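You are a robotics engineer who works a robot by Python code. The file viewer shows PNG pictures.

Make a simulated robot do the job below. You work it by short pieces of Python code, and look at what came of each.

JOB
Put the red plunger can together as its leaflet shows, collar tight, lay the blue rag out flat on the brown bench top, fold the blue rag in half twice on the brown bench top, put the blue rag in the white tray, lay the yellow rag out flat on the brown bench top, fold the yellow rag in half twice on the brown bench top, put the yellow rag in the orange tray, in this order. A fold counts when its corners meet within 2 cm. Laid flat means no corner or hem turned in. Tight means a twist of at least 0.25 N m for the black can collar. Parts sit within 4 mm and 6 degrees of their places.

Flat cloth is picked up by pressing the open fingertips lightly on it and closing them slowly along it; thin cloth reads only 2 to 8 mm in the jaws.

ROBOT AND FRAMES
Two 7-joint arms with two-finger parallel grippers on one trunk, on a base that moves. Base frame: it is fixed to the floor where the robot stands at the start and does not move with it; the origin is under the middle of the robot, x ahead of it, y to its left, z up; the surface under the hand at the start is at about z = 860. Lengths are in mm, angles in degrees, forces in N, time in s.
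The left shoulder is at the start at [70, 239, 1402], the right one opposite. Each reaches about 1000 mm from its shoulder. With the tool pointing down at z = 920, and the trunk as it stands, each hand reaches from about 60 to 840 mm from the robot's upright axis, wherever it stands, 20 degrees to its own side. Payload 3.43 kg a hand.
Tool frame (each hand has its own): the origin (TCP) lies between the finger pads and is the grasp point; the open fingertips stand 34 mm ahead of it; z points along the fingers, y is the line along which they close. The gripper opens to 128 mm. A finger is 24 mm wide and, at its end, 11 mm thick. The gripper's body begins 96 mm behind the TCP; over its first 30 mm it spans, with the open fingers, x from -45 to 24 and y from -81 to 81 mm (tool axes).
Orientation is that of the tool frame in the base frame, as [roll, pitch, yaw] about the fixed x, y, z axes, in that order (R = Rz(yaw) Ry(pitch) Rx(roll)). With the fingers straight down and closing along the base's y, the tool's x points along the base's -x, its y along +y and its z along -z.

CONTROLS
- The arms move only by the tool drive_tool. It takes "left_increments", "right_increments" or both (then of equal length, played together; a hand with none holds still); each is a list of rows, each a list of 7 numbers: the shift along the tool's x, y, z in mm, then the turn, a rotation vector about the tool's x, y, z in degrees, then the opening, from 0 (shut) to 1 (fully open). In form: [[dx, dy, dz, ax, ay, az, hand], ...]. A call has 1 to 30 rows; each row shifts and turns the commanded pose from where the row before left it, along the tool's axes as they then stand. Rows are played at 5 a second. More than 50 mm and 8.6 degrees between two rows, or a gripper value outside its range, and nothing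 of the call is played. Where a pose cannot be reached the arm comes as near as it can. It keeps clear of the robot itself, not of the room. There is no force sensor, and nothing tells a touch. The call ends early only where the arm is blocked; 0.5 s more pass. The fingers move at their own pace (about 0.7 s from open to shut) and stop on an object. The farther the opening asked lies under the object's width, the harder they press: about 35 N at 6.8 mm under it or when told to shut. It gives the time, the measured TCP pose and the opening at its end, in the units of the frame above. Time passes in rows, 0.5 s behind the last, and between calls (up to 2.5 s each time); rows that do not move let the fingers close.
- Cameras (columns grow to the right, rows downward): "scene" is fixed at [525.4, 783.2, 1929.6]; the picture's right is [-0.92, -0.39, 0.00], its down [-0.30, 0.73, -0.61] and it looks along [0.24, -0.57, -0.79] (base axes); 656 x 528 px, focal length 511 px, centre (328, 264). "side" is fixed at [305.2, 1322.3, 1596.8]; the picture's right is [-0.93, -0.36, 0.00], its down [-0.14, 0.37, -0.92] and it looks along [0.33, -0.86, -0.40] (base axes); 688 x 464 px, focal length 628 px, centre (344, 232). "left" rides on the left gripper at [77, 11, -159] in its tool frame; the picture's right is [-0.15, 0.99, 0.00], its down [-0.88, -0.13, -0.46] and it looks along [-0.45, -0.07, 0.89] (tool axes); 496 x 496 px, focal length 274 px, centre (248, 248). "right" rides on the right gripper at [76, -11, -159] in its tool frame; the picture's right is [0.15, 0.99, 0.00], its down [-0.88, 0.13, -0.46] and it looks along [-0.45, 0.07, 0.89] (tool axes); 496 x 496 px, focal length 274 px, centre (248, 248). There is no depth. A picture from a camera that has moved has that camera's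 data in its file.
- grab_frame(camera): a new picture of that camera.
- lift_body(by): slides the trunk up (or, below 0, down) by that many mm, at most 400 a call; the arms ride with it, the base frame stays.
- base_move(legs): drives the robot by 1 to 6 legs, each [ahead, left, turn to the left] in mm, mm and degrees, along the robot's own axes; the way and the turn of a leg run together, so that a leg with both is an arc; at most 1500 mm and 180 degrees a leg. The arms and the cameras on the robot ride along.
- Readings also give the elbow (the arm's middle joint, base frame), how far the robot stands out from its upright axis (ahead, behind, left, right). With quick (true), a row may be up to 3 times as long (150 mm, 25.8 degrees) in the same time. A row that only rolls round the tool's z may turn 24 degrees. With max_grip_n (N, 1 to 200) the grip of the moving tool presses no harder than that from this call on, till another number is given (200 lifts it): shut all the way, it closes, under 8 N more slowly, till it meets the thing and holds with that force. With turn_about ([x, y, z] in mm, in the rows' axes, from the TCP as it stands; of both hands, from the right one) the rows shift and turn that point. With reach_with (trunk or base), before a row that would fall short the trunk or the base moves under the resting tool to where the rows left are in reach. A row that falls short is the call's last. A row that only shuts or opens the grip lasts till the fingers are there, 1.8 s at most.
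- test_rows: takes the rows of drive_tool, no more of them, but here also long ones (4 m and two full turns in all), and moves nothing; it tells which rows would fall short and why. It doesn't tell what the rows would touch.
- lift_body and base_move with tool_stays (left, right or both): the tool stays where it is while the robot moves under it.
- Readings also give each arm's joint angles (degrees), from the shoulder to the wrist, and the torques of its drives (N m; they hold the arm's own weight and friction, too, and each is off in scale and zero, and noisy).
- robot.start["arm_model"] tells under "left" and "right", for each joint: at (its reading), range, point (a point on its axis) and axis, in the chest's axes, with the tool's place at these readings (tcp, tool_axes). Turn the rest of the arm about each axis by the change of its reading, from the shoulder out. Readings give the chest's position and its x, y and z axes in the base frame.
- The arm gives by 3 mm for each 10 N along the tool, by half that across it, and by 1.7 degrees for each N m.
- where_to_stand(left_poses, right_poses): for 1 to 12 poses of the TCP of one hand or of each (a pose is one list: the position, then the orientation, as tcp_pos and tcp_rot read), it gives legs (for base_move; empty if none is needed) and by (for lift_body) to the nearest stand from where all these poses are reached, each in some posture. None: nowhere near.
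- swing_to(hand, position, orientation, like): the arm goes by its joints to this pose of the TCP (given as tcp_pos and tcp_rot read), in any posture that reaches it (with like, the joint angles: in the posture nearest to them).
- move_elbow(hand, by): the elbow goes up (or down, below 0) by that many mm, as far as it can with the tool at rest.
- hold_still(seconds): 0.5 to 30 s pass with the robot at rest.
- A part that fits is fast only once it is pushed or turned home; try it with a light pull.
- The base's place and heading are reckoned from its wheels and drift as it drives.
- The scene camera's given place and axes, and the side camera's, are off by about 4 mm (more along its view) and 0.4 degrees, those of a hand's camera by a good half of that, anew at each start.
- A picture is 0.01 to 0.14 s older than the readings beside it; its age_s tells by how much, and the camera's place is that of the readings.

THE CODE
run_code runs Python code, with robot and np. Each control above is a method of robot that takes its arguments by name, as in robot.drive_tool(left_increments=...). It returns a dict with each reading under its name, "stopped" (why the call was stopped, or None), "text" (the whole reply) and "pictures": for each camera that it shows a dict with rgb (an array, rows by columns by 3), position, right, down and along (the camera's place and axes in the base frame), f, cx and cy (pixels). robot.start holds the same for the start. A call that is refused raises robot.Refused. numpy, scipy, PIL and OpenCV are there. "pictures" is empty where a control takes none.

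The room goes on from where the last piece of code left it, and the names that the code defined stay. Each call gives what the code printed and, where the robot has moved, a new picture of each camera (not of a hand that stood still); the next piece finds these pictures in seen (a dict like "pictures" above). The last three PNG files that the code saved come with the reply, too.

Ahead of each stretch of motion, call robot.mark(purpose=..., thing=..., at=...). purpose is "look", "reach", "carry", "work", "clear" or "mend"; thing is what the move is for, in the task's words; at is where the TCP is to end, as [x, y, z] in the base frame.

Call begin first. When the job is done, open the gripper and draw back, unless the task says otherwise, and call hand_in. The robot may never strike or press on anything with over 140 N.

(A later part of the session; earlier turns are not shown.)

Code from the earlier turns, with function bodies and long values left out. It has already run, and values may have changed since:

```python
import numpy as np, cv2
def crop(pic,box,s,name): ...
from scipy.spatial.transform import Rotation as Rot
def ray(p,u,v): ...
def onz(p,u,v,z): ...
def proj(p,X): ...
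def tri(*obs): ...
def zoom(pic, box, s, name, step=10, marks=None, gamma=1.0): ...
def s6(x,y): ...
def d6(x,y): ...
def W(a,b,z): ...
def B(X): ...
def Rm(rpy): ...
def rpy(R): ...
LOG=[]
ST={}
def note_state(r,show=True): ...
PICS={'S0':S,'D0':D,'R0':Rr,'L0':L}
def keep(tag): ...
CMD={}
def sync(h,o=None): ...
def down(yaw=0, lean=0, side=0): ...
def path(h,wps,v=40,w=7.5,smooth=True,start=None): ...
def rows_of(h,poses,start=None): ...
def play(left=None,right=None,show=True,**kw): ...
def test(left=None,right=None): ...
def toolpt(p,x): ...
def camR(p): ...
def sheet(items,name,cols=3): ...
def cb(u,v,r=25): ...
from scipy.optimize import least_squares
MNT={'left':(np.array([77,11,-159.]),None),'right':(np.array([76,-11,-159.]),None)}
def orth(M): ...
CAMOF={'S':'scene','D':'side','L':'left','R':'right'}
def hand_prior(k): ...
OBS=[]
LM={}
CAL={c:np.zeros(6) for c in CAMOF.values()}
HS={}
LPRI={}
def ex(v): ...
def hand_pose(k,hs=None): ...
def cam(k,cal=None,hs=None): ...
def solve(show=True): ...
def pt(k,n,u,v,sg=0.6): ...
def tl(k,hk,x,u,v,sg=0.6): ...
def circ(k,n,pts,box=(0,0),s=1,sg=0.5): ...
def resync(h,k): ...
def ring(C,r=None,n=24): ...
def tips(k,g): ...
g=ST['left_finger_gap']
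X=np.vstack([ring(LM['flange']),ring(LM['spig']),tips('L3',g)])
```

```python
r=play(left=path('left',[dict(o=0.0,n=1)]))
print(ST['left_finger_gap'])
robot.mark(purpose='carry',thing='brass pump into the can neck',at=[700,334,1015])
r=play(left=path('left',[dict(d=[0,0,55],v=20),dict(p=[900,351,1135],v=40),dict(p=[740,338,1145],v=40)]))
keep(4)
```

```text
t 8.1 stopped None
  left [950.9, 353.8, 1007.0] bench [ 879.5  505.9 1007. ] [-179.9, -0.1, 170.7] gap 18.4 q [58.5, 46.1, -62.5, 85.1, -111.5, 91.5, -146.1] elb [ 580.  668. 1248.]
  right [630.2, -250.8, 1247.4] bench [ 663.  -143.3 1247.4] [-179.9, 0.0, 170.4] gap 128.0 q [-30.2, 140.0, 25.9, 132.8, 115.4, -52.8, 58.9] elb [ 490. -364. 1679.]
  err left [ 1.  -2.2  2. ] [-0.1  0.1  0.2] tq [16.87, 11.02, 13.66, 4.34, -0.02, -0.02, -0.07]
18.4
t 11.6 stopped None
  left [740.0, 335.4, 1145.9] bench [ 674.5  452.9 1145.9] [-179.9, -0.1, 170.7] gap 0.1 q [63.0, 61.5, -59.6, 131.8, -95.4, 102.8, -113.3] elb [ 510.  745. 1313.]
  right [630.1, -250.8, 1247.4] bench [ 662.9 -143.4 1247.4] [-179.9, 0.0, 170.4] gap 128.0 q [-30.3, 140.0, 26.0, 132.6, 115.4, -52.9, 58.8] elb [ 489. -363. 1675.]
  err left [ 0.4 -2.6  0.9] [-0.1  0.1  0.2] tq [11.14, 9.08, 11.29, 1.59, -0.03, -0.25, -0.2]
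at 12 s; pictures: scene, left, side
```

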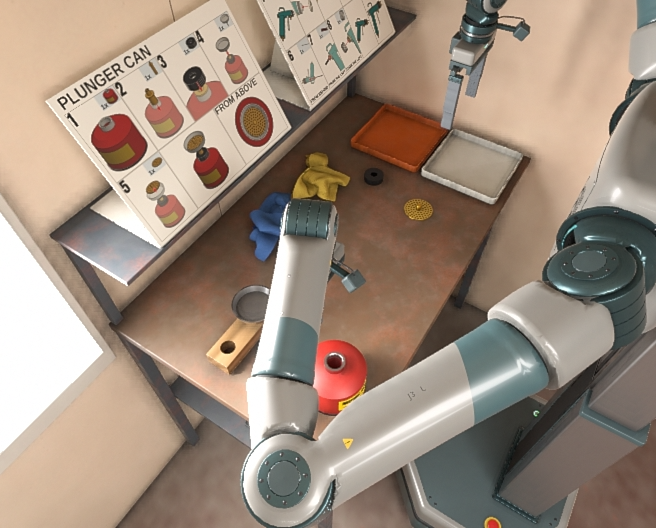

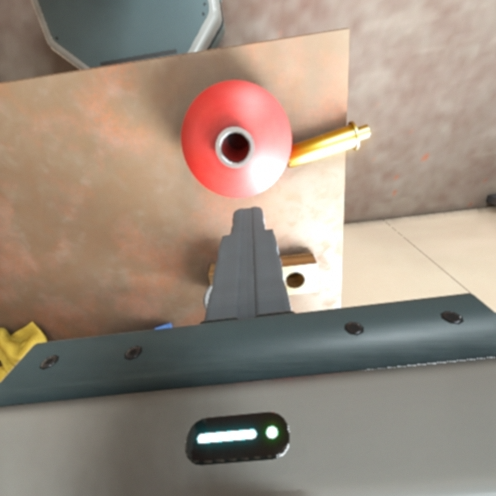

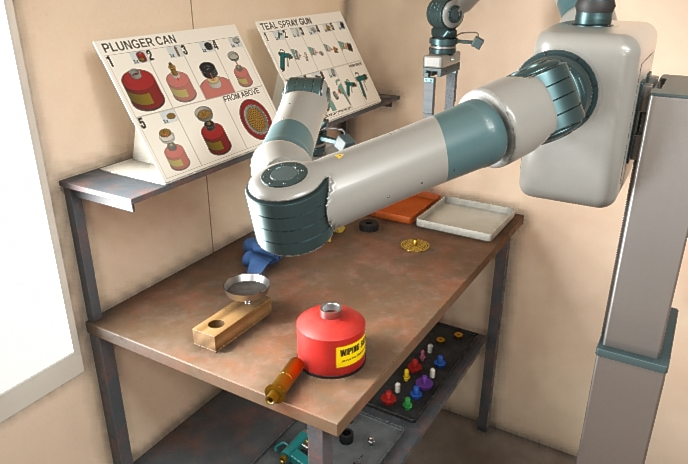

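```python
for c,t in(('left','L'),('side','D'),('scene','S')):
    p=dict(robot.grab_frame(camera=c)['pictures'][c]); p['noread']=True; PICS[t+'5']=p
zoom(PICS['L5'],(170,70,390,210),5,'a.png')
zoom(PICS['D5'],(180,265,380,420),6,'b.png')
print(np.abs(PICS['L5']['rgb'].astype(int)-PICS['L4']['rgb'])[115:175,280:380].mean())
print(LOG[-1]['text'])
```

```text
54.67966666666667
clock: 11.6
left_tcp_pos: [740.0, 335.4, 1145.9]
left_tcp_rot: [-179.9, -0.1, 170.7]
left_finger_gap: 0.1
left_joint angles: [63.0, 61.5, -59.6, 131.8, -95.4, 102.8, -113.3]
left_joint torques: [11.14, 9.08, 11.29, 1.59, -0.03, -0.25, -0.2]
left_elbow: [625.8, 650.6, 1312.9]
right_tcp_pos: [630.1, -250.8, 1247.4]
right_tcp_rot: [-179.9, 0.0, 170.4]
right_finger_gap: 128.0
right_joint angles: [-30.3, 140.0, 26.0, 132.6, 115.4, -52.9, 58.8]
right_joint torques: [16.92, 12.37, 5.37, -3.72, -0.04, 0.15, -0.05]
right_elbow: [422.1, -439.0, 1674.9]
left joints allow a turn about the tool's z of: [50.0, -280.0]
trunk travel left (down, up): [-882.0, 58.0]
robot x, y, heading: [247.0, 100.9, -10.0]
stands out: [499.0, 299.0, 681.0, 586.0]
chest position: [249.7, 100.7, 1400.3]
chest axes: [[0.9855, -0.1697, -0.0031], [0.1697, 0.9855, -0.0003], [0.0031, -0.0002, 1.0]]
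at 12 s; pictures: a.png, b.png
```

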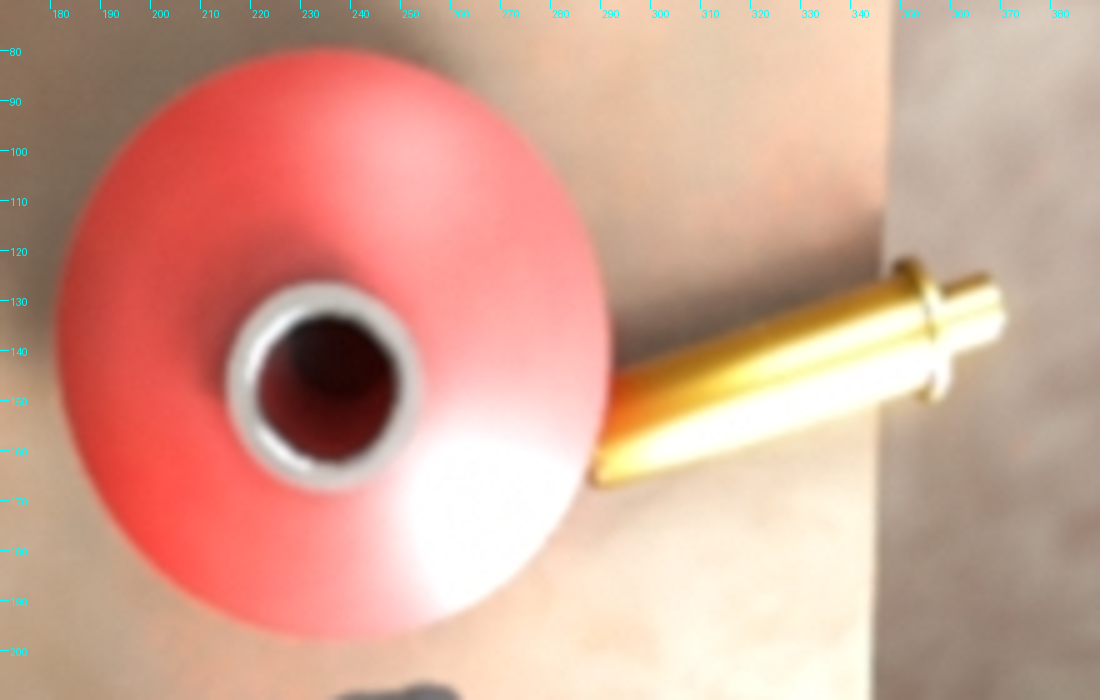

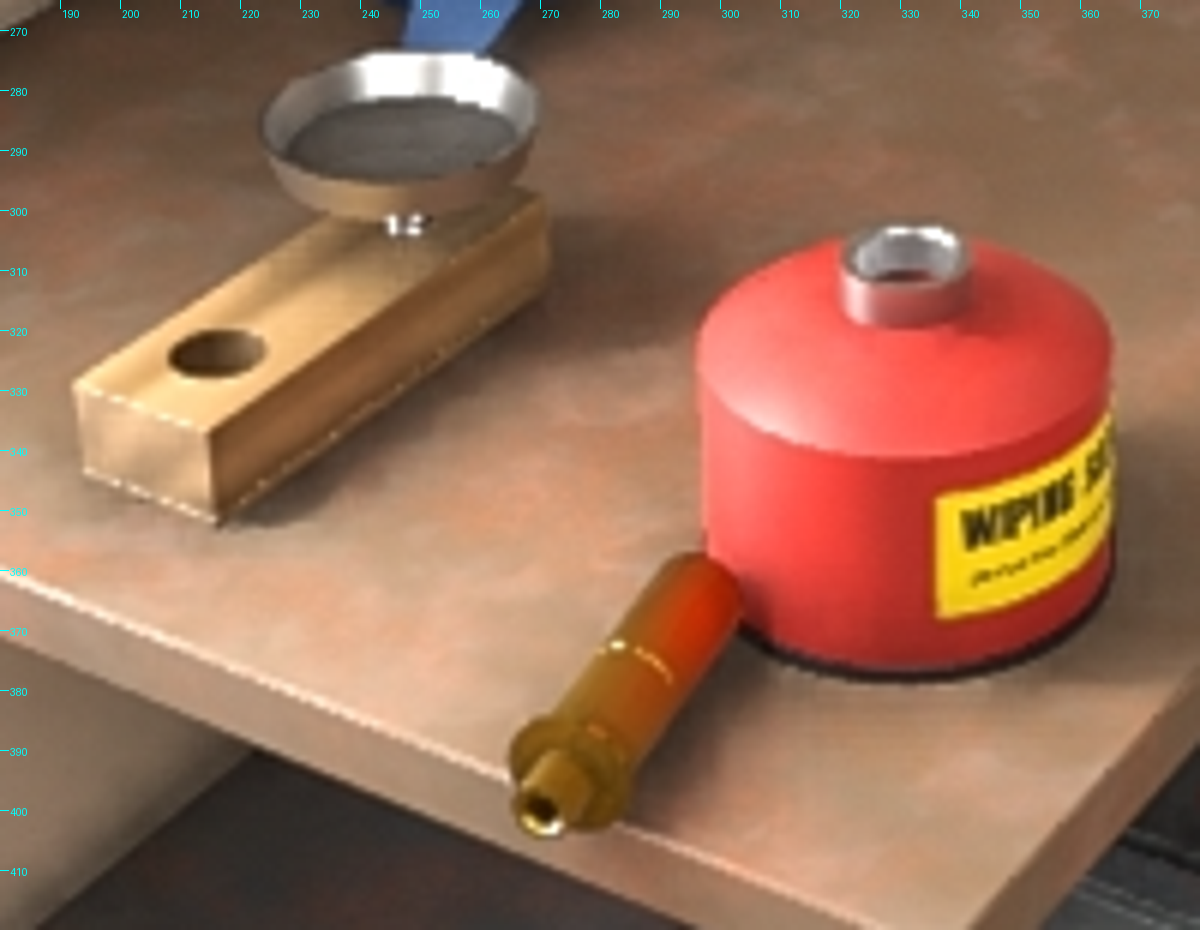

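```python
for k in('L4','D4','S4','R4'): PICS.pop(k,None)
print('moved?',np.abs(PICS['L5']['rgb'].astype(int)-seen['left']['rgb'])[115:175,280:380].mean())
# finger shape as a fitted quantity
LM['fing']=np.array([12.,0,34]);LPRI['fing']=lambda l:(l['fing']-[12,0,34])/np.array([.5,.7,.5])
import inspect
def fpt(x,f): 
    x=np.array(x,float); return np.array([x[0]/12*f[0],x[1]+np.sign(x[1])*f[1],x[2]-34+f[2]])
def solve(show=True):
    hk=sorted({o[1] for o in OBS if o[1][0] in 'LR'}|{o[2][0] for o in OBS if o[0]=='tool'})
    ln=list(LM);cn=list(CAL)
    x0=np.concatenate([CAL[c] for c in cn]+[HS.get(k,np.zeros(6)) for k in hk]+[LM[n] for n in ln])
    def un(x):
        cal={c:x[6*i:6*i+6] for i,c in enumerate(cn)};j=6*len(cn)
        hs={k:x[j+6*i:j+6*i+6] for i,k in enumerate(hk)};j+=6*len(hk);lm={}
        for n in ln: lm[n]=x[j:j+len(LM[n])];j+=len(LM[n])
        return cal,hs,lm
    def res(x,det=False):
        cal,hs,lm=un(x);out=[];cc={};D_=[]
        for kind,k,what,uv,sg in OBS:
            if k not in cc: cc[k]=cam(k,cal,hs)
            c=cc[k]
            if kind=='pt': e=proj(c,lm[what][:3])-uv
            elif kind=='tool':
                hp,hR=hand_pose(what[0],hs);e=proj(c,hp+hR@fpt(what[1],lm['fing']))-uv
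            else:
                C=lm[what];uv_=np.array(uv,float)
                d=c['along']+np.outer((uv_[:,0]-c['cx'])/c['f'],c['right'])+np.outer((uv_[:,1]-c['cy'])/c['f'],c['down'])
                s=(C[2]-c['position'][2])/d[:,2];X=c['position']+d*s[:,None]
                e=(np.linalg.norm(X[:,:2]-C[:2],axis=1)-C[3])*c['f']/s
            out.append(e/sg);D_.append((k,what,e))
        for c in cn: out.append(cal[c]/(np.array([1.8,1.8,2.5,.18,.18,.18]) if c in MNT else np.array([6,6,8,.45,.45,.45])))
        for k in hk: out.append(hs[k]/np.array([1,1,1,.1,.1,.1]))
        for f in LPRI.values(): out.append(np.atleast_1d(f(lm)))
        return D_ if det else np.concatenate(out)
    s=least_squares(res,x0,method='lm');cal,hs,lm=un(s.x);CAL.update(cal);HS.update(hs);LM.update(lm)
    sd=un(np.sqrt(np.diag(np.linalg.pinv(s.jac.T@s.jac))))
    if show:
        for c in cn: print(c,cal[c].round(2))
        print({k:v[:3].round(1).tolist() for k,v in hs.items()})
        for n in ln: print(n,lm[n].round(1),'+-',sd[2][n].round(1))
        print('big:',[(k,w,e.round(1).tolist()) for k,w,e in res(s.x,True) if np.abs(e).max()>1.1])
for x,uv in [((12,-20.9,34),(218,212.7)),((-12,-20.9,34),(224.6,239.5)),((12,20.9,34),(277.3,204.5))]: tl('L3','L3',x,*uv)
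tl('D3','L3',(12,-20.9,34),225,290.6);tl('D3','L3',(0,31.9,34),202.8,300)
circ('L3','flange',[(205,410),(445,180),(680,410),(455,634),(277,255),(612,250),(275,565),(615,570)],(200,175),9)
circ('L3','spig',[(328,510),(448,390),(365,425),(532,425)],(200,175),9)
PICS['L5'].update(tcp=np.array(ST['left_tcp_pos']),Rt=Rm(ST['left_tcp_rot']),noread=False)
circ('L5','neck',[(226,385),(324,281),(423,385),(326,492),(254,313),(394,312),(255,460),(395,460)],(170,70),5)
LM['shoulder']=np.array([700,334,945,68.]);LPRI['can']=lambda l:(l['shoulder'][:2]-l['neck'][:2])/.2
circ('L5','shoulder',[(55,345),(330,46),(611,345),(335,641),(135,135),(530,135),(135,550),(530,553)],(170,70),5)
circ('L1','shoulder',[(65,375),(375,90),(822,570),(535,834),(145,175),(670,225),(220,715),(750,740)],(30,110),7)
circ('S0','shoulder',[(641,595),(835,418),(1031,595),(835,776)],(195,270),6)
pt('L5','FL',349,28.5,1.0)
LM['ptop']=np.array([700,520,872.]);LM['pfl']=np.array([700,500,872.])
pt('L5','ptop',170+997/5,70+302/5);pt('D5','ptop',180+541/6,265+811/6);pt('L5','pfl',170+924/5,70+329/5);pt('D5','pfl',180+569/6,265+773/6)
solve()
zb=LM['FL'][2]
c5=cam('L5')
for nm,(x,y) in dict(bot=(597,438),mid=(760,384),fl=(915,331),top=(997,302)).items(): print(nm,onz(c5,170+x/5,70+y/5,zb+15.5).round(1),B(onz(c5,170+x/5,70+y/5,zb+15.5)))
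print(B(LM['neck'][:3]),B(LM['FL']),hand_pose('L5')[0],CMD['left'][0])
```

```text
moved? 3.6136666666666666
scene [-0.82 -1.57  0.6  -0.3   0.08  0.38]
side [-2.84 -4.14 -3.49 -0.03  0.5   0.05]
left [-0.47 -0.95  0.9   0.16 -0.02  0.07]
right [ 2.74 -2.7   2.51  0.02 -0.07 -0.04]
{'L1': [0.4, -0.4, -0.6], 'L2': [-0.5, -0.5, -0.5], 'L3': [-0.1, 0.8, 0.4], 'L5': [-0.2, 0.3, -0.1], 'R1': [0.4, -0.1, 0.3], 'R2': [-0.1, -0.1, 0.4]}
FL [619.1 511.4 857.8] +- [1.  1.  1.8]
FR [ 413.4 -611.   857.8] +- [1.8 2.7 1.9]
neck [700.1 332.7 978.1  22.2] +- [0.7 0.9 1.7 0.2]
flange [950.3 355.5 968.1  20.4] +- [0.8 0.7 1.6 0.2]
spig [950.3 355.6 986.7   9.6] +- [0.8 0.7 1.5 0.2]
pan [930.8 251.9 944.4  52.3] +- [0.9 1.3 2.2 0.5]
b1 [927.5 399.7 898.6] +- [0.9 0.9 1.5]
b2 [987.  389.3 898.5] +- [1.1 0.9 1.5]
screen [ 677.5 -259.6  859.8   41.7] +- [1.2 1.5 1.9 0.4]
collar [ 839.  -332.2  877.    29.7] +- [1.7 1.9 2.4 0.9]
fing [11.6  0.7 33.9] +- [0.1 0.2 0.5]
shoulder [700.2 332.9 945.1  68.4] +- [0.7 0.9 1.9 0.3]
ptop [746.4 515.3 877.7] +- [1.1 1.1 1.8]
pfl [747.4 494.8 876.4] +- [1.1 1.1 1.8]
big: [('L1', 'shoulder', [-0.7, 0.3, 0.2, 0.2, -0.9, 0.6, 1.7, -0.5])]
bot [748.9 397.7 873.3] [673.  515.9 873.3]
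mid [748.7 447.5 873.3] [664.6 564.9 873.3]
fl [748.1 493.4 873.3] [656.4 610.1 873.3]
top [747.5 517.1 873.3] [651.9 633.3 873.3]
[635.6 443.7 978.1] [526.2 606.6 857.8] [ 740.6106622   336.69432914 1146.16359109] [ 740.  338. 1145.]
at 12 s; pictures: none, as the robot has not moved
```

```python
AM=robot.start['arm_model']
def fk(h,q):
    m=AM[h];R=np.eye(3);t=np.zeros(3);pts=[];ax=[]
    for i in range(7):
        a=np.array(m['axis'][i]);p=np.array(m['point'][i]);pts.append(R@p+t);ax.append(R@a)
        Ri=Rot.from_rotvec(a/np.linalg.norm(a)*np.radians(q[i]-m['at'][i])).as_matrix()
        t=t+R@(p-Ri@p);R=R@Ri
    C=orth(np.array(ST['chest axes']).T);c=np.array(ST['chest position'])
    return C@(R@np.array(m['tcp'])+t)+c,C@R@orth(np.array(m['tool_axes']).T),np.array(pts)@C.T+c,np.array(ax)@C.T
print(fk('left',ST['left_joint angles'])[0],rpy(fk('left',ST['left_joint angles'])[1]),fk('left',ST['left_joint angles'])[2][3],ST['left_elbow'])
def ik(h,q,p,R,it=30):
    q=np.array(q,float);rg=np.array(AM[h]['range'])
    for _ in range(it):
        P_,R_,pts,ax=fk(h,q)
        e=np.concatenate([p-P_,200*Rot.from_matrix(R@R_.T).as_rotvec()])
        if np.linalg.norm(e)<.3: break
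        J=np.vstack([np.cross(ax,P_-pts).T,200*ax.T])
        m=np.minimum(q-rg[:,0],rg[:,1]-q);w=np.clip(m/25,0.05,1)
        dq=w*(J.T@np.linalg.solve((J*w)@J.T+25*np.eye(6),e))
        q=np.clip(q+np.clip(np.degrees(dq),-8,8),rg[:,0]+1,rg[:,1]-1)
    return q,np.linalg.norm(e)
def sim(h,poses,q=None,every=3):
    q=ST[h+'_joint angles'] if q is None else q
    for i,(p,R,o) in enumerate(poses):
        q,e=ik(h,q,p,R);pts=fk(h,q)[2]
        if i%every==0 or i==len(poses)-1 or e>2: print(i,'tcp',B(p).round(),'q',q.round(),'elb',B(pts[3]).round(),'wr',B(pts[5]).round(),'e %.1f'%e)
    return q
def frame(z,x):
    z=np.array(z,float);z/=np.linalg.norm(z);x=np.array(x,float);x=x-z*(x@z);x/=np.linalg.norm(x);return np.stack([x,np.cross(z,x),z],1)
resync('left','L5')
for yaw,sx in((100.2,-1),(-79.8,1)):
    print('yaw',yaw)
    pp=path('left',[dict(p=[748,476,1000],R=down(yaw),o=.45),dict(p=[748,476,894]),dict(p=[748,480,1030]),dict(p=W(615,444,1090),R=frame(W(1,0,0),[0,0,sx])),dict(p=W(615,444,995))],w=8.4)
    sim('left',pp,every=4);test(left=pp)
```

```text
[ 736.63215122  334.50071471 1147.83785843] [-1.799e+02  1.000e-01  1.706e+02] [ 625.5961451   646.16278945 1311.61073752] [625.8, 650.6, 1312.9]
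yaw 100.2
0 tcp [ 674.  460. 1140.] q [  62.   62.  -59.  131.  -96.  102. -111.] elb [ 503.  744. 1310.] wr [ 674.  460. 1376.] e 0.0
4 tcp [ 669.  506. 1091.] q [  53.   69.  -59.  128. -102.   95.  -86.] elb [ 454.  767. 1305.] wr [ 669.  506. 1327.] e 0.0
8 tcp [ 664.  552. 1043.] q [  45.   74.  -59.  124. -106.   86.  -61.] elb [ 416.  781. 1309.] wr [ 664.  552. 1279.] e 0.0
12 tcp [659. 593. 982.] q [  38.   75.  -60.  118. -110.   77.  -38.] elb [ 395.  786. 1304.] wr [ 659.  593. 1218.] e 0.0
16 tcp [659. 594. 945.] q [  35.   74.  -62.  114. -113.   74.  -39.] elb [ 398.  781. 1288.] wr [ 659.  594. 1181.] e 0.0
20 tcp [ 654.  582. 1036.] q [  41.   77.  -59.  129. -118.   84.  -36.] elb [ 391.  790. 1321.] wr [ 628.  555. 1268.] e 0.0
24 tcp [ 644.  544. 1051.] q [  38.   72.  -68.  143. -154.   98.  -36.] elb [ 407.  776. 1282.] wr [ 551.  474. 1237.] e 24.0
25 tcp [ 641.  535. 1054.] q [  49.   71.  -86.  143. -163.  100.  -34.] elb [ 427.  773. 1293.] wr [ 540.  464. 1216.] e 46.0
26 tcp [ 638.  525. 1058.] q [  94.   57. -146.  143. -163.  100.   -8.] elb [ 546.  728. 1391.] wr [ 531.  450. 1200.] e 65.4
27 tcp [ 635.  516. 1062.] q [  91.   52. -146.  143. -163.  108.   -7.] elb [ 576.  704. 1377.] wr [ 525.  429. 1187.] e 77.5
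28 tcp [ 633.  506. 1066.] q [  88.   45. -146.  143. -163.  114.   -4.] elb [ 612.  669. 1365.] wr [ 521.  402. 1178.] e 73.7
29 tcp [ 630.  496. 1069.] q [  86.   38. -146.  143. -163.  114.   -1.] elb [ 645.  626. 1353.] wr [ 514.  373. 1170.] e 77.0
30 tcp [ 627.  487. 1073.] q [  85.   30. -146.  143. -163.  114.    3.] elb [ 676.  572. 1339.] wr [ 504.  339. 1164.] e 111.7
31 tcp [ 624.  477. 1077.] q [  83.   20. -146.  143. -163.  114.    8.] elb [ 700.  505. 1323.] wr [ 486.  301. 1159.] e 168.1
32 tcp [ 622.  468. 1081.] q [  81.    9. -146.  143. -163.  114.   13.] elb [ 714.  425. 1306.] wr [ 459.  261. 1155.] e 239.2
33 tcp [ 619.  458. 1084.] q [  78.   -3. -146.  143. -163.  114.   19.] elb [ 709.  333. 1288.] wr [ 419.  222. 1154.] e 323.4
34 tcp [ 616.  449. 1088.] q [  77.  -22. -146.  143. -117.  114.   65.] elb [ 671.  199. 1287.] wr [ 356.  176. 1165.] e 321.7
35 tcp [ 615.  444. 1074.] q [  74.  -22. -146.  143. -114.  114.   64.] elb [ 663.  199. 1264.] wr [ 342.  176. 1161.] e 332.1
36 tcp [ 615.  444. 1042.] q [  71.  -22. -146.  143. -118.  114.   61.] elb [ 658.  199. 1251.] wr [ 333.  176. 1160.] e 343.8
37 tcp [ 615.  444. 1011.] q [  70.  -22. -146.  143. -122.  114.   58.] elb [ 652.  199. 1239.] wr [ 325.  176. 1159.] e 358.2
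38 tcp [615. 444. 995.] q [  69.  -22. -146.  143. -125.  114.   56.] elb [ 650.  199. 1233.] wr [ 321.  176. 1158.] e 366.5
39 rows: left hand would fall short: row 13, 14, 15, 16, 17, 18, 19, 20 (row 13: joint 4 at its end (1 is at the shoulder); short by 9.0 mm and 6.0 degrees; another posture of the arm reaches the last pose; with reach_with the robot looks for a place from which the rows are in reach)
yaw -79.8
0 tcp [ 674.  461. 1139.] q [  62.   63.  -60.  131.  -97.  102. -120.] elb [ 502.  745. 1310.] wr [ 674.  461. 1375.] e 0.0
4 tcp [ 668.  517. 1080.] q [  54.   70.  -62.  128. -103.   92. -161.] elb [ 446.  772. 1313.] wr [ 668.  517. 1316.] e 0.0
6 tcp [ 665.  544. 1051.] q [ 118.   66. -146.  125.  -99.   59. -171.] elb [ 478.  762. 1466.] wr [ 666.  543. 1290.] e 17.2
7 tcp [ 663.  558. 1036.] q [ 117.   67. -146.  124. -100.   57. -171.] elb [ 473.  766. 1459.] wr [ 667.  554. 1281.] e 52.6
8 tcp [ 662.  572. 1022.] q [ 116.   68. -146.  122. -101.   56. -171.] elb [ 467.  769. 1454.] wr [ 669.  567. 1273.] e 89.6
9 tcp [ 660.  586. 1007.] q [ 115.   69. -146.  120. -101.   54. -171.] elb [ 463.  772. 1448.] wr [ 672.  580. 1265.] e 128.0
10 tcp [659. 593. 982.] q [ 112.   68. -146.  117. -102.   50. -171.] elb [ 472.  769. 1443.] wr [ 677.  585. 1247.] e 147.4
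11 tcp [659. 593. 947.] q [ 108.   65. -146.  115. -103.   44. -171.] elb [ 496.  758. 1436.] wr [ 686.  581. 1219.] e 149.6
12 tcp [659. 593. 912.] q [ 104.   61. -146.  111. -105.   38. -171.] elb [ 521.  744. 1427.] wr [ 695.  575. 1192.] e 155.4
13 tcp [659. 593. 911.] q [ 104.   61. -146.  111. -104.   38. -171.] elb [ 521.  744. 1427.] wr [ 695.  575. 1191.] e 155.8
14 tcp [659. 594. 945.] q [ 108.   65. -146.  114. -103.   43. -171.] elb [ 496.  758. 1435.] wr [ 686.  582. 1217.] e 150.6
15 tcp [659. 595. 979.] q [ 112.   68. -146.  117. -102.   49. -171.] elb [ 472.  769. 1442.] wr [ 678.  588. 1244.] e 149.1
16 tcp [ 659.  596. 1013.] q [ 117.   71. -146.  119. -100.   55. -171.] elb [ 449.  778. 1446.] wr [ 670.  591. 1271.] e 150.1
17 tcp [ 657.  592. 1032.] q [ 120.   72. -146.  123. -103.   58. -171.] elb [ 442.  780. 1453.] wr [ 662.  578. 1295.] e 146.9
18 tcp [ 654.  582. 1036.] q [ 122.   71. -146.  129. -113.   59. -171.] elb [ 448.  776. 1463.] wr [ 646.  548. 1311.] e 141.8
19 tcp [ 652.  573. 1039.] q [ 122.   69. -146.  134. -123.   62. -171.] elb [ 460.  770. 1470.] wr [ 627.  519. 1317.] e 136.7
20 tcp [ 649.  563. 1043.] q [ 120.   66. -146.  139. -134.   66. -171.] elb [ 477.  762. 1472.] wr [ 604.  493. 1312.] e 126.0
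21 tcp [ 646.  554. 1047.] q [ 116.   63. -146.  143. -144.   72. -171.] elb [ 500.  752. 1467.] wr [ 582.  471. 1297.] e 111.9
22 tcp [ 644.  544. 1051.] q [ 111.   60. -146.  143. -153.   80. -171.] elb [ 521.  741. 1456.] wr [ 576.  461. 1275.] e 110.7
23 tcp [ 641.  535. 1054.] q [ 106.   57. -146.  143. -162.   89. -171.] elb [ 543.  728. 1441.] wr [ 567.  449. 1251.] e 116.8
24 tcp [ 638.  525. 1058.] q [ 100.   52. -146.  143. -163.   98. -171.] elb [ 575.  706. 1420.] wr [ 555.  430. 1225.] e 99.0
25 tcp [ 635.  516. 1062.] q [  95.   47. -146.  143. -163.  108. -171.] elb [ 607.  676. 1401.] wr [ 545.  407. 1205.] e 93.5
26 tcp [ 633.  506. 1066.] q [  92.   40. -146.  143. -163.  114. -171.] elb [ 638.  639. 1384.] wr [ 534.  381. 1191.] e 90.3
27 tcp [ 630.  496. 1069.] q [  89.   34. -146.  143. -163.  114. -171.] elb [ 664.  599. 1366.] wr [ 522.  355. 1179.] e 97.2
28 tcp [ 627.  487. 1073.] q [  86.   27. -146.  143. -163.  114. -171.] elb [ 686.  553. 1346.] wr [ 507.  328. 1169.] e 126.8
29 tcp [ 624.  477. 1077.] q [  83.   19. -146.  143. -163.  114. -171.] elb [ 702.  501. 1325.] wr [ 486.  299. 1160.] e 171.1
30 tcp [ 622.  468. 1081.] q [  81.    9. -146.  143. -163.  114. -167.] elb [ 714.  425. 1306.] wr [ 459.  261. 1155.] e 239.2
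31 tcp [ 619.  458. 1084.] q [  78.   -3. -146.  143. -163.  114. -161.] elb [ 709.  333. 1288.] wr [ 419.  221. 1154.] e 323.5
32 tcp [ 616.  449. 1088.] q [  77.  -22. -146.  143. -117.  114. -115.] elb [ 671.  199. 1287.] wr [ 356.  176. 1165.] e 321.6
33 tcp [ 615.  444. 1074.] q [  74.  -22. -146.  143. -114.  114. -116.] elb [ 663.  199. 1265.] wr [ 342.  176. 1161.] e 332.0
34 tcp [ 615.  444. 1042.] q [  71.  -22. -146.  143. -118.  114. -119.] elb [ 658.  199. 1251.] wr [ 333.  176. 1160.] e 343.7
35 tcp [ 615.  444. 1011.] q [  70.  -22. -146.  143. -122.  114. -122.] elb [ 652.  199. 1239.] wr [ 325.  176. 1159.] e 358.1
36 tcp [615. 444. 995.] q [  69.  -22. -146.  143. -125.  114. -124.] elb [ 650.  199. 1233.] wr [ 321.  176. 1158.] e 366.4
37 rows: left hand would fall short: row 4, 5, 6, 7, 8, 9, 10, 11, 12, 13, 14, 15, 16, 17, 18, 19 (row 4: joint 7 at its end (1 is at the shoulder); short by 15.0 mm and 6.0 degrees; another posture of the arm reaches the last pose; with reach_with the robot looks for a place from which the rows are in reach)
at 12 s; pictures: scene, side
```

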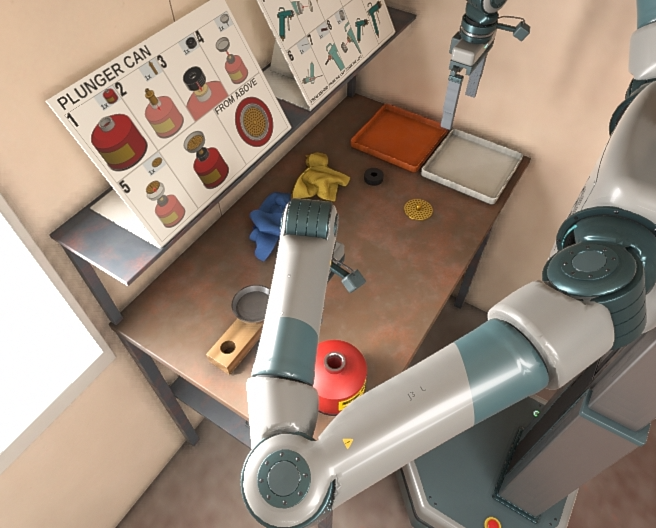

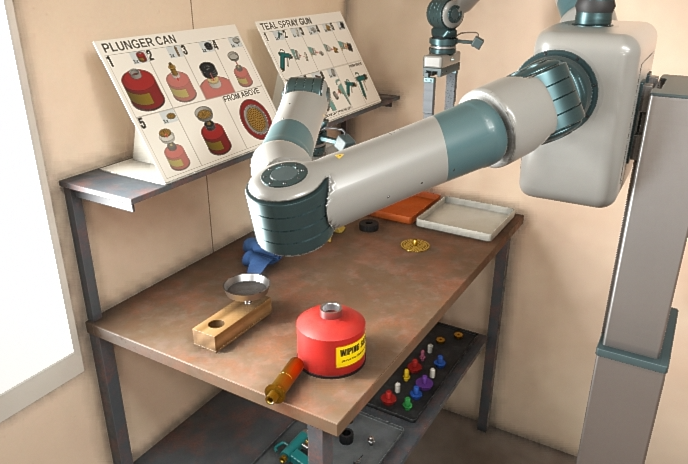

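```python
def simq(h,poses,q=None):
    q=ST[h+'_joint angles'] if q is None else q;Q=[];E=[]
    for p,R,o in poses:
        q,e=ik(h,q,p,R);Q.append(q);E.append(e)
    Q=np.array(Q);rg=np.array(AM[h]['range'])
    return Q,max(E),np.minimum(Q-rg[:,0],rg[:,1]-Q).min(0).round()
p0=path('left',[dict(p=[748,476,1000],R=down(100.2),o=.45),dict(p=[748,476,894])],w=8.4)
q0=simq('left',p0)[0][-1]
for psi in(20,0,-25,-50,-75):
  for mid in (0,1):
    d=W(np.cos(np.radians(psi)),np.sin(np.radians(psi)),0);Rf=frame(d,[0,0,-1]);end=LM['neck'][:3]-21*d
    wp=[dict(p=[748,480,1000])]
    if mid: wp+=[dict(p=W(720,560,1060),R=down(psi+30,25))]
    wp+=[dict(p=end+[0,0,105],R=Rf),dict(p=end+[0,0,15])]
    pp=path('left',wp,w=8.4,start=p0[-1]);Q,e,m=simq('left',pp,q0)
    print(psi,mid,len(pp),'e %.1f'%e,m,Q[-1].round(),B(fk('left',Q[-1])[2][3]).round())
```

```text
20 0 21 e 290.2 [ 84.   1.   1.   1.   1.   1. 115.] [  71.  -22. -146.  137. -115.  114.   50.] [ 657.  199. 1250.]
20 1 23 e 290.2 [ 77.   1.   1.   1.   1.   1. 102.] [  71.  -22. -146.  137. -115.  114.   50.] [ 657.  199. 1250.]
0 0 23 e 367.1 [ 79.   1.   1.   1.   1.   1. 108.] [  68.  -22. -146.  143. -125.  114.   56.] [ 649.  199. 1232.]
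0 1 25 e 87.3 [25. 25. 79.  1.  1. 27.  1.] [ -40.    8.    6.  125. -163.   -6. -171.] [  46.  439. 1057.]
-25 0 24 e 48.5 [20. 16. 80.  1.  1. 28.  1.] [ -40.   40.   -4.  118. -161.  -19. -171.] [ 110.  654. 1129.]
-25 1 28 e 0.3 [20. 61. 80.  1.  1. 34.  3.] [ -40.   40.   -3.  118. -163.  -19. -169.] [ 108.  651. 1128.]
-50 0 26 e 6.9 [17. 63. 82.  1.  1. 38. 13.] [ -25.   65.  -26.  107. -163.  -40. -159.] [ 244.  761. 1213.]
-50 1 31 e 49.9 [25. 49.  1. 13.  1. 36.  1.] [ -18.   69.  -37.  107. -153.  -42. -167.] [ 270.  773. 1232.]
-75 0 29 e 145.2 [47. 30.  1.  5.  1. 38.  1.] [  71.   65. -144.   92. -143.  -71. -171.] [ 479.  757. 1313.]
-75 1 34 e 383.6 [25. 28.  1. 18. 46.  1.  1.] [  12.   14.   53.   56.  -68.  114. -171.] [ 399.  507. 1004.]
at 12 s; pictures: none, as the robot has not moved
```

```python
u=np.array([-0.012,1,0]);u/=np.linalg.norm(u)
def pump_plan(phi,psi,mid,s0=18):
    Rp=down(100.2,-(90-phi))
    g=np.array([747.8,492.5,873.])-s0*u
    ax=Rp.T@u
    tcp=g-Rp[:,2]*22
    p0=path('left',[dict(p=tcp-Rp[:,2]*100,R=Rp,o=.45),dict(p=tcp)],w=8.4)
    d=W(np.cos(np.radians(psi)),np.sin(np.radians(psi)),0)
    Rf=frame(d*np.sin(np.radians(phi))-np.array([0,0,1])*np.cos(np.radians(phi)),[0,0,-1])
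    end=LM['neck'][:3]-22*Rf[:,2]
    wp=[dict(p=tcp+[0,5,110])]
    if mid: wp+=[dict(p=W(700,560,1070),R=down(psi+mid[0],mid[1]))]
    wp+=[dict(p=end+[0,0,100],R=Rf),dict(p=end+[0,0,20])]
    return p0,path('left',wp,w=8.4,start=p0[-1]),(Rf@ax).round(2)
for phi in(80,70,60):
  for psi in(0,-20,-40):
    for mid in (None,(40,25)):
        p0,pp,up=pump_plan(phi,psi,mid)
        Q,e,m=simq('left',p0+pp)
        print(phi,psi,mid,up,len(pp),'e %.1f'%e,m,Q[-1].round(),B(fk('left',Q[-1])[2][3]).round());test(left=p0+pp)
```

```text
80 0 None [-0. -0.  1.] 22 e 306.3 [77. 18.  1.  1.  1.  1. 60.] [  72.   -2. -146.  143. -163.  114.    7.] [ 695.  341. 1243.]
38 rows: left hand would fall short: row 13, 14, 15, 16, 17, 18, 19 (row 13: joint 4 at its end (1 is at the shoulder); short by 8.0 mm and 5.0 degrees; another posture of the arm reaches the last pose; with reach_with the robot looks for a place from which the rows are in reach)
80 0 (40, 25) [-0. -0.  1.] 23 e 306.3 [74. 18.  1.  1.  1.  1. 60.] [  72.   -2. -146.  143. -163.  114.    7.] [ 695.  341. 1243.]
39 rows: left hand would fall short: row 16, 17, 18, 19, 20 (row 16: joint 4 at its end (1 is at the shoulder); short by 19.0 mm and 8.0 degrees; another posture of the arm reaches the last pose; with reach_with the robot looks for a place from which the rows are in reach)
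80 -20 None [-0. -0.  1.] 23 e 59.2 [21. 48. 81.  1.  1. 13.  2.] [ -43.   36.    2.  128. -163.    1. -170.] [  84.  630. 1125.]
39 rows: left hand would fall short: row 14, 15, 16, 17, 18, 19, 20 (row 14: joint 4 at its end (1 is at the shoulder); short by 13.0 mm and 9.0 degrees; another posture of the arm reaches the last pose; with reach_with the robot looks for a place from which the rows are in reach)
80 -20 (40, 25) [-0. -0.  1.] 25 e 49.8 [21. 59. 81.  1.  1. 13.  2.] [ -43.   36.    2.  128. -163.    1. -170.] [  84.  630. 1125.]
41 rows: left hand would fall short: row 17, 18, 19, 20, 21 (row 17: joint 4 at its end (1 is at the shoulder); short by 14.0 mm and 6.0 degrees; another posture of the arm reaches the last pose; with reach_with the robot looks for a place from which the rows are in reach)
80 -40 None [-0. -0.  1.] 25 e 8.8 [15. 59. 82.  1.  1. 13. 13.] [ -40.   60.   -8.  120. -163.  -17. -159.] [ 186.  749. 1214.]
41 rows: left hand would fall short: row 16 (row 16: joint 4 at its end (1 is at the shoulder); short by 20.0 mm and 16.0 degrees; another posture of the arm reaches the last pose; with reach_with the robot looks for a place from which the rows are in reach)
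80 -40 (40, 25) [-0. -0.  1.] 27 e 274.6 [46. 29.  1.  4.  1. 13.  1.] [ 124.  118. -146.  129. -152.  -18. -171.] [ 158.  765. 1275.]
43 rows: every row is in reach
70 0 None [-0. -0.  1.] 22 e 110.6 [27. 17. 80.  1.  1. 13.  1.] [ -39.    8.    8.  140. -163.   32. -171.] [  57.  447. 1051.]
39 rows: left hand would fall short: row 15, 16, 17, 18, 19, 20 (row 15: joint 4 at its end (1 is at the shoulder); short by 20.0 mm and 13.0 degrees; another posture of the arm reaches the last pose; with reach_with the robot looks for a place from which the rows are in reach)
70 0 (40, 25) [-0. -0.  1.] 23 e 160.0 [75. 39.  1.  1.  1.  1. 60.] [  77.   16. -146.  143. -163.  114.  -12.] [ 698.  476. 1280.]
40 rows: left hand would fall short: row 16, 17, 18, 19, 20 (row 16: joint 4 at its end (1 is at the shoulder); short by 16.0 mm and 7.0 degrees; another posture of the arm reaches the last pose; with reach_with the robot looks for a place from which the rows are in reach)
70 -20 None [-0. -0.  1.] 23 e 64.3 [22. 59. 81.  1.  1. 13.  6.] [ -43.   39.    4.  135. -163.   17. -166.] [  96.  648. 1134.]
40 rows: left hand would fall short: row 15, 16, 17, 18, 19, 20 (row 15: joint 4 at its end (1 is at the shoulder); short by 18.0 mm and 13.0 degrees; another posture of the arm reaches the last pose; with reach_with the robot looks for a place from which the rows are in reach)
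70 -20 (40, 25) [-0. -0.  1.] 25 e 62.8 [22. 62. 81.  1.  1. 13.  6.] [ -43.   39.    4.  135. -163.   17. -166.] [  96.  648. 1134.]
42 rows: left hand would fall short: row 17, 18, 19, 20, 21 (row 17: joint 4 at its end (1 is at the shoulder); short by 11.0 mm and 4.0 degrees; another posture of the arm reaches the last pose; with reach_with the robot looks for a place from which the rows are in reach)
70 -40 None [-0. -0.  1.] 25 e 241.1 [47. 32.  1.  1.  1. 13.  1.] [ 123.  115. -146.  133. -149.   -3. -171.] [ 173.  774. 1287.]
42 rows: every row is in reach
70 -40 (40, 25) [-0. -0.  1.] 27 e 241.1 [47. 32.  1.  3.  1. 13.  1.] [ 123.  115. -146.  133. -149.   -3. -171.] [ 173.  774. 1287.]
44 rows: every row is in reach
60 0 None [-0. -0.  1.] 22 e 138.7 [32. 28. 81.  1.  1. 14.  1.] [ -34.   10.    9.  143. -163.   52. -171.] [  88.  458. 1034.]
39 rows: left hand would fall short: row 15, 16, 17, 18, 19, 20 (row 15: joint 4 at its end (1 is at the shoulder); short by 6.0 mm and 3.0 degrees; the last pose is in reach with the trunk moved by 50.0 mm; with reach_with the robot looks for a place from which the rows are in reach)
60 0 (40, 25) [-0. -0.  1.] 23 e 181.8 [73. 56.  1.  1.  1.  1. 59.] [  81.   33. -146.  143. -163.  114.  -32.] [ 658.  594. 1315.]
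40 rows: left hand would fall short: row 17, 18, 19, 20 (row 17: joint 4 at its end (1 is at the shoulder); short by 40.0 mm and 15.0 degrees; the last pose is in reach with the trunk moved by 50.0 mm; with reach_with the robot looks for a place from which the rows are in reach)
60 -20 None [-0. -0.  1.] 23 e 80.3 [24. 57. 80.  1.  1. 14. 12.] [ -40.   44.    3.  140. -163.   33. -160.] [ 127.  678. 1144.]
40 rows: left hand would fall short: row 16, 17, 18, 19, 20 (row 16: joint 4 at its end (1 is at the shoulder); short by 21.0 mm and 14.0 degrees; another posture of the arm reaches the last pose; with reach_with the robot looks for a place from which the rows are in reach)
60 -20 (40, 25) [-0. -0.  1.] 25 e 81.7 [25. 61. 81.  1.  1. 14. 12.] [ -40.   44.    3.  140. -163.   33. -160.] [ 127.  678. 1144.]
42 rows: left hand would fall short: row 18, 19, 20, 21 (row 18: joint 4 at its end (1 is at the shoulder); short by 34.0 mm and 13.0 degrees; another posture of the arm reaches the last pose; with reach_with the robot looks for a place from which the rows are in reach)
60 -40 None [-0. -0.  1.] 25 e 219.3 [48. 38.  1.  3.  1. 14. 25.] [ 122.  109. -146.  138. -163.    9. -147.] [ 212.  791. 1315.]
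42 rows: every row is in reach
60 -40 (40, 25) [-0. -0.  1.] 27 e 219.3 [48. 38.  1.  2.  1. 14. 25.] [ 122.  109. -146.  138. -163.    9. -147.] [ 212.  791. 1315.]
44 rows: every row is in reach
at 12 s; pictures: scene, side
```

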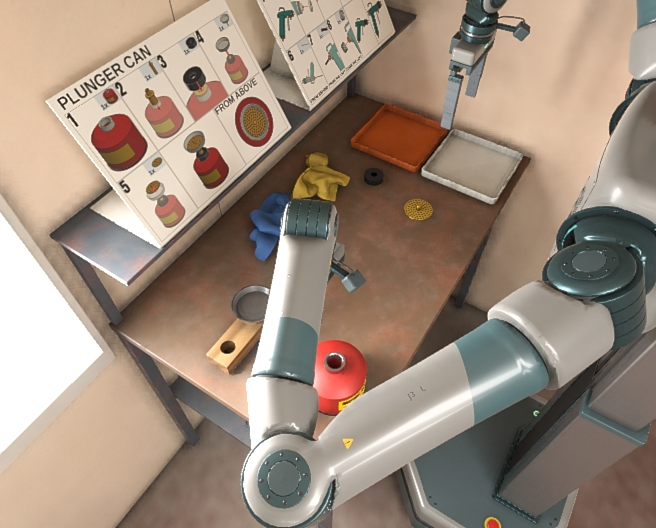

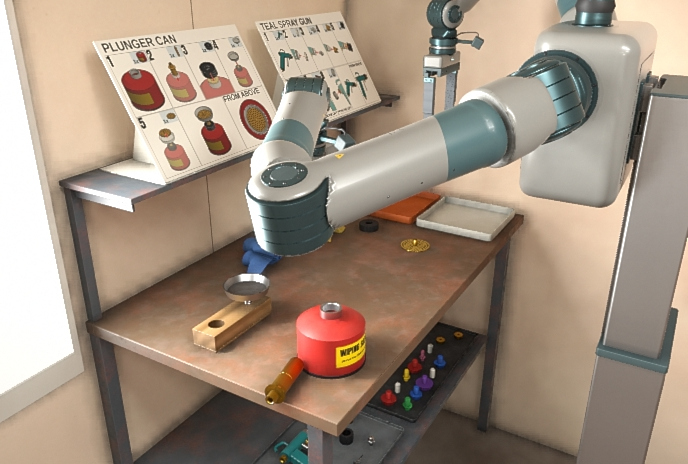

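```python
p0,pp,up=pump_plan(80,-45,(40,25));test(left=p0+pp)
Rp=down(100.2,-10);g=np.array([747.8,492.5,873.])-18*u;tcpP=g-Rp[:,2]*23
robot.mark(purpose='mend',thing='fallen brass pump',at=tcpP.round().tolist())
r=play(left=path('left',[dict(p=tcpP-Rp[:,2]*70,R=Rp,o=.5)],w=8.4))
```

```text
44 rows: left hand would fall short: row 19, 20, 21, 22 (row 19: joint 3, 5 at its end (1 is at the shoulder); short by 6.0 mm and 3.0 degrees; another posture of the arm reaches the last pose; with reach_with the robot looks for a place from which the rows are in reach)
t 15.0 stopped None
  left [746.8, 489.6, 963.3] bench [655.8 606.1 963.3] [-179.9, -10.0, -89.3] gap 63.8 q [34.7, 79.9, -61.9, 112.9, -101.3, 62.3, -48.5] elb [ 371.  795. 1324.]
  right [629.7, -249.3, 1248.2] bench [ 662.2 -142.  1248.2] [-179.8, 0.0, 170.4] gap 128.0 q [-30.8, 140.1, 25.8, 132.7, 115.0, -52.5, 59.0] elb [ 491. -361. 1676.]
  err left [-0.8 -1.2 -1.3] [ 0.02 -0.1   0.02] tq [8.21, 22.03, 12.66, 3.3, 0.07, -0.2, -0.1]
at 15 s; pictures: scene, left, side
```

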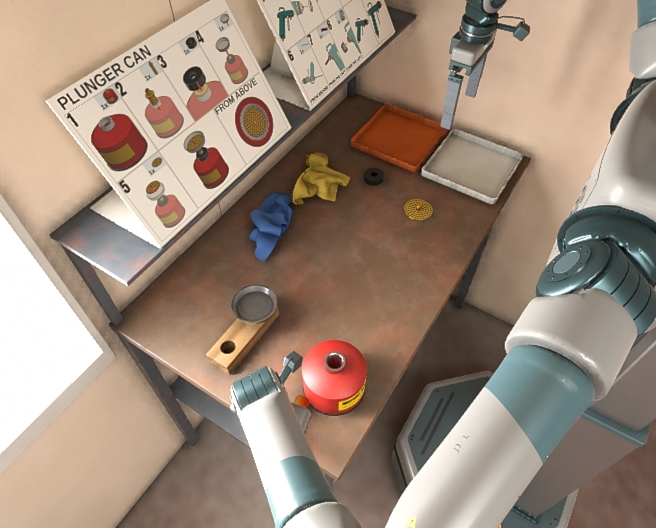

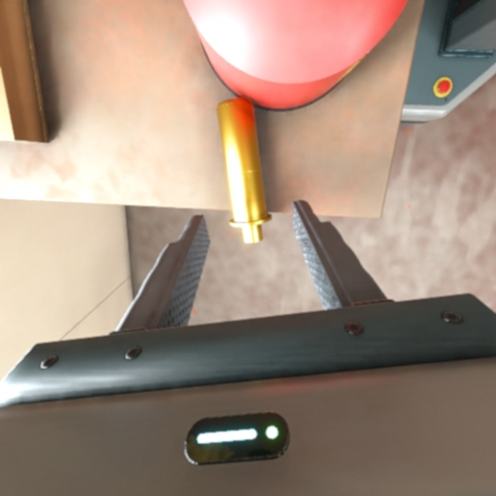

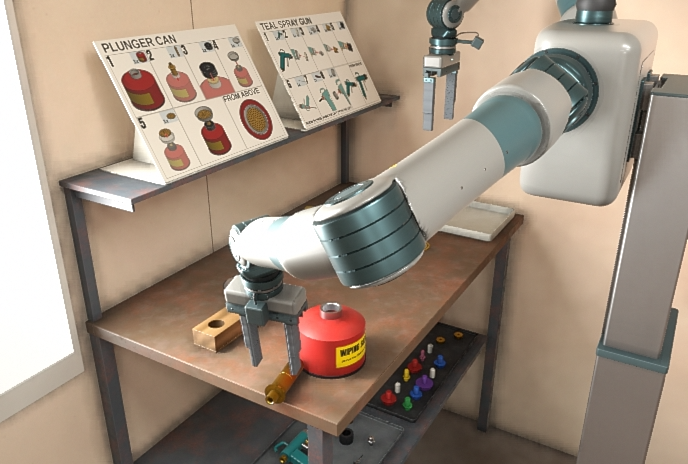

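```python
keep(6)
def tips(k,g):
    p,R=hand_pose(k); return np.array([p+R@fpt([x,y,34],LM['fing']) for x in(-12,12) for y in(-g/2,g/2)])
gg=np.array([747.8,492.5,873.]);n_=np.cross(u,[0,0,1])
X=np.vstack([[gg-s*u+e*15*n_ for s in(0,20,40,60,80,95) for e in(-1,1)],[gg+2*u+e*20.4*n_ for e in(-1,1)],[gg+23*u+e*9.6*n_ for e in(-1,1)],tips('L6',ST['left_finger_gap'])])
zoom(PICS['L6'],(190,90,320,260),6,'a.png',marks=proj(cam('L6'),X))
print(hand_pose('L6')[0],CMD['left'][0])
```

```text
[746.48294571 489.78067033 963.46702858] [747.81868868 490.64937116 964.58712103]
at 15 s; pictures: a.png
```

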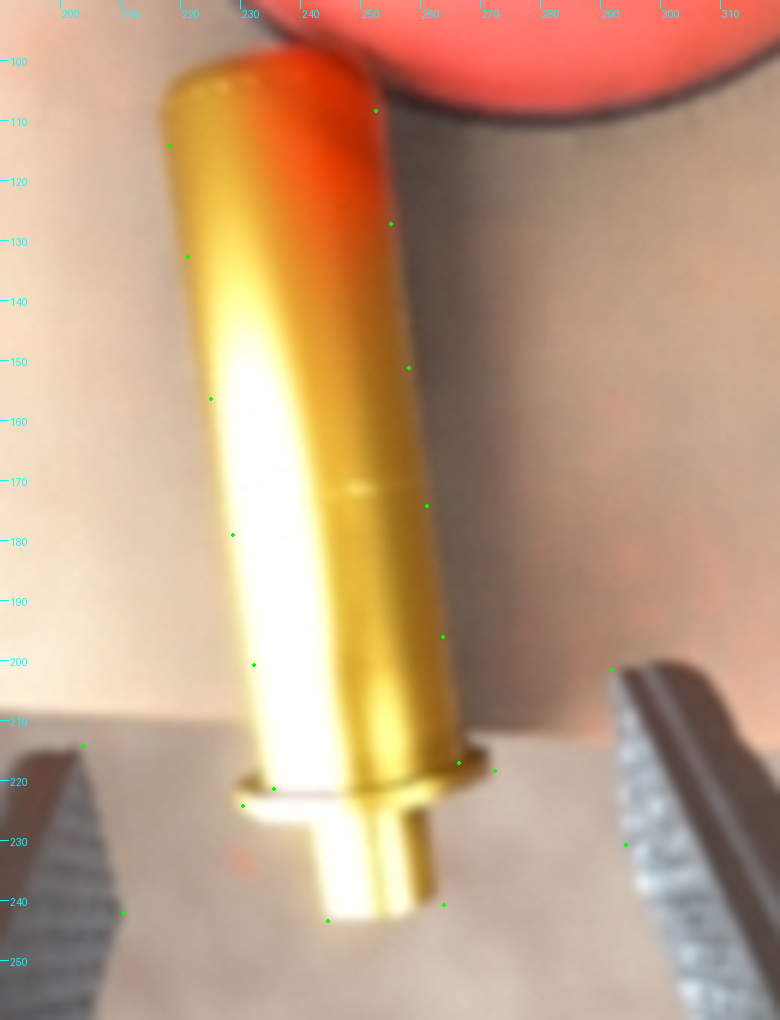

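```python
resync('left','L6')
tcpP=tcpP+np.array([0.6,-1,0])
r=play(left=path('left',[dict(p=tcpP-Rp[:,2]*30,R=Rp,o=.42,v=25),dict(p=tcpP,v=15)])+[(tcpP,Rp,0.0)])
if 25<ST['left_finger_gap']<34:
    r=play(left=path('left',[dict(d=[0,5,16],v=8),dict(d=[0,3,34],v=17)]))
```

```text
t 17.0 stopped None
  left [750.2, 477.3, 896.0] bench [661.1 594.6 896. ] [-180.0, -10.1, -89.3] gap 30.3 q [31.1, 73.6, -63.9, 106.6, -106.4, 58.2, -48.6] elb [ 388.  782. 1282.]
  right [629.7, -249.3, 1248.2] bench [ 662.2 -142.  1248.2] [-179.8, 0.0, 170.4] gap 128.0 q [-30.8, 140.1, 25.8, 132.7, 115.0, -52.5, 59.0] elb [ 491. -361. 1676.]
  err left [1.6 0.1 0.3] [-0.1  -0.02  0.  ] tq [7.86, 23.39, 11.78, 3.77, 0.0, -0.42, -0.06]
t 18.9 stopped None
  left [749.5, 486.2, 945.6] bench [659.  603.2 945.6] [-180.0, -10.0, -89.3] gap 30.3 q [33.3, 77.9, -61.7, 111.3, -102.9, 61.6, -48.4] elb [ 378.  791. 1315.]
  right [629.7, -249.1, 1248.3] bench [ 662.2 -141.8 1248.3] [-179.8, 0.0, 170.4] gap 128.0 q [-30.7, 140.1, 25.8, 132.7, 115.0, -52.5, 59.0] elb [ 491. -361. 1676.]
  err left [ 0.8  0.8 -0.1] [ 0. -0.  0.] tq [8.84, 23.81, 13.4, 3.47, 0.24, -0.29, -0.19]
at 19 s; pictures: scene, left, side
```

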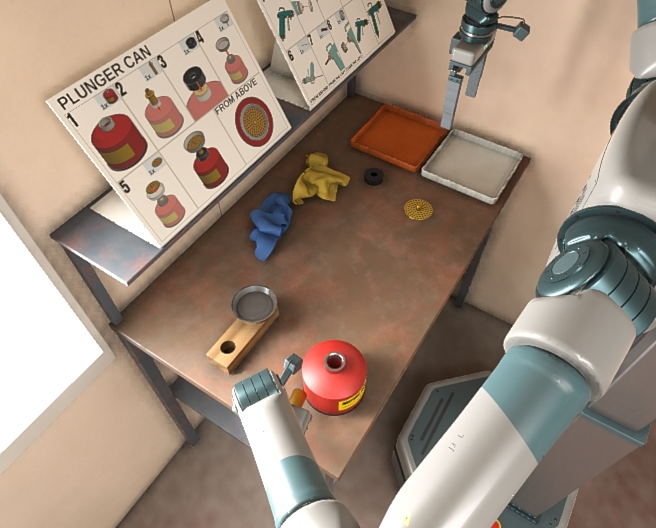

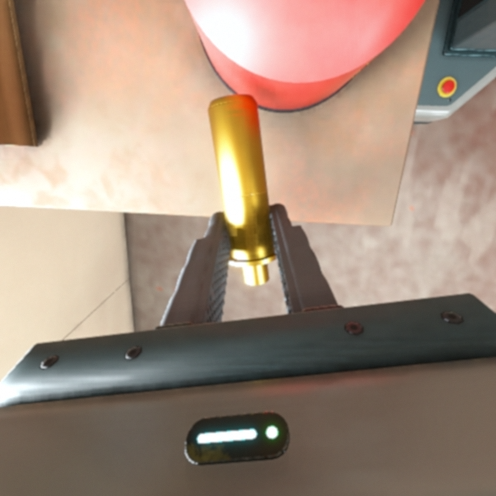

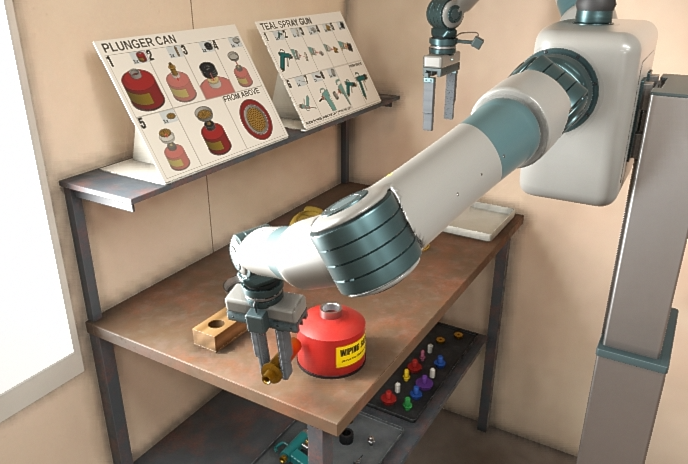

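```python
keep(7)
hp,hR=hand_pose('L7')
axT=Rp.T@u; gT=Rp.T@(np.array([748.4,491,873.3])-tcpP); print('axis in tool',axT,'flange underside in tool',gT)
def pump_pts(k,gT,axT):
    hp,hR=hand_pose(k);ny=np.array([0,1,0.])
    X=np.vstack([[gT-s*axT+e*15.5*ny for s in(0,20,40,60,80,95) for e in(-1,1)],[gT+2*axT+e*20.4*ny for e in(-1,1)],[gT+23*axT+e*9.6*ny for e in(-1,1)],[gT-98*axT,gT+23*axT]])
    return hp+X@hR.T
X=np.vstack([pump_pts('L7',gT,axT),tips('L7',30.3)])
zoom(PICS['L7'],(190,85,310,295),5,'a.png',marks=proj(cam('L7'),X))
zoom(PICS['D7'],(235,310,325,400),10,'b.png',marks=proj(cam('D7'),X))
def upright(psi,axT):
    d=W(np.cos(np.radians(psi)),np.sin(np.radians(psi)),0)
    Fw=frame([0,0,1],d);Ft=frame(axT,[0,0,1]);return Fw@Ft.T
for psi in(-30,-35,-40,-45):
  for mid in((720,540,1075,40,25),(740,540,1075,30,35),(720,560,1075,55,25)):
    Rf=upright(psi,axT);end=LM['neck'][:3]+[0,0,98+15]-Rf@gT
    pp=path('left',[dict(d=[8,0,70]),dict(p=W(*mid[:3]),R=down(psi+mid[3],mid[4])),dict(p=end,R=Rf),dict(d=[0,0,-82])],w=8.4)
    print(psi,mid,end=' ');test(left=pp)
```

```text
axis in tool [-9.84807730e-01 -2.17880712e-04 -1.73648174e-01] flange underside in tool [-1.71820776e+01  2.18664759e-03  1.96657082e+01]
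-30 (720, 540, 1075, 40, 25) 26 rows: left hand would fall short: row 18, 19 (row 18: joint 4, 5 at its end (1 is at the shoulder); short by 11.0 mm and 5.0 degrees; another posture of the arm reaches the last pose; with reach_with the robot looks for a place from which the rows are in reach)
-30 (740, 540, 1075, 30, 35) 26 rows: every row is in reach
-30 (720, 560, 1075, 55, 25) 26 rows: left hand would fall short: row 16, 17, 18, 19, 20, 21, 22 (row 16: joint 4 at its end (1 is at the shoulder); short by 8.0 mm and 3.0 degrees; another posture of the arm reaches the last pose; with reach_with the robot looks for a place from which the rows are in reach)
-35 (720, 540, 1075, 40, 25) 26 rows: every row is in reach
-35 (740, 540, 1075, 30, 35) 27 rows: every row is in reach
-35 (720, 560, 1075, 55, 25) 27 rows: every row is in reach
-40 (720, 540, 1075, 40, 25) 27 rows: every row is in reach
-40 (740, 540, 1075, 30, 35) 27 rows: every row is in reach
-40 (720, 560, 1075, 55, 25) 27 rows: every row is in reach
-45 (720, 540, 1075, 40, 25) 28 rows: every row is in reach
-45 (740, 540, 1075, 30, 35) 28 rows: every row is in reach
-45 (720, 560, 1075, 55, 25) 28 rows: every row is in reach
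at 19 s; pictures: scene, side, a.png, b.png
```

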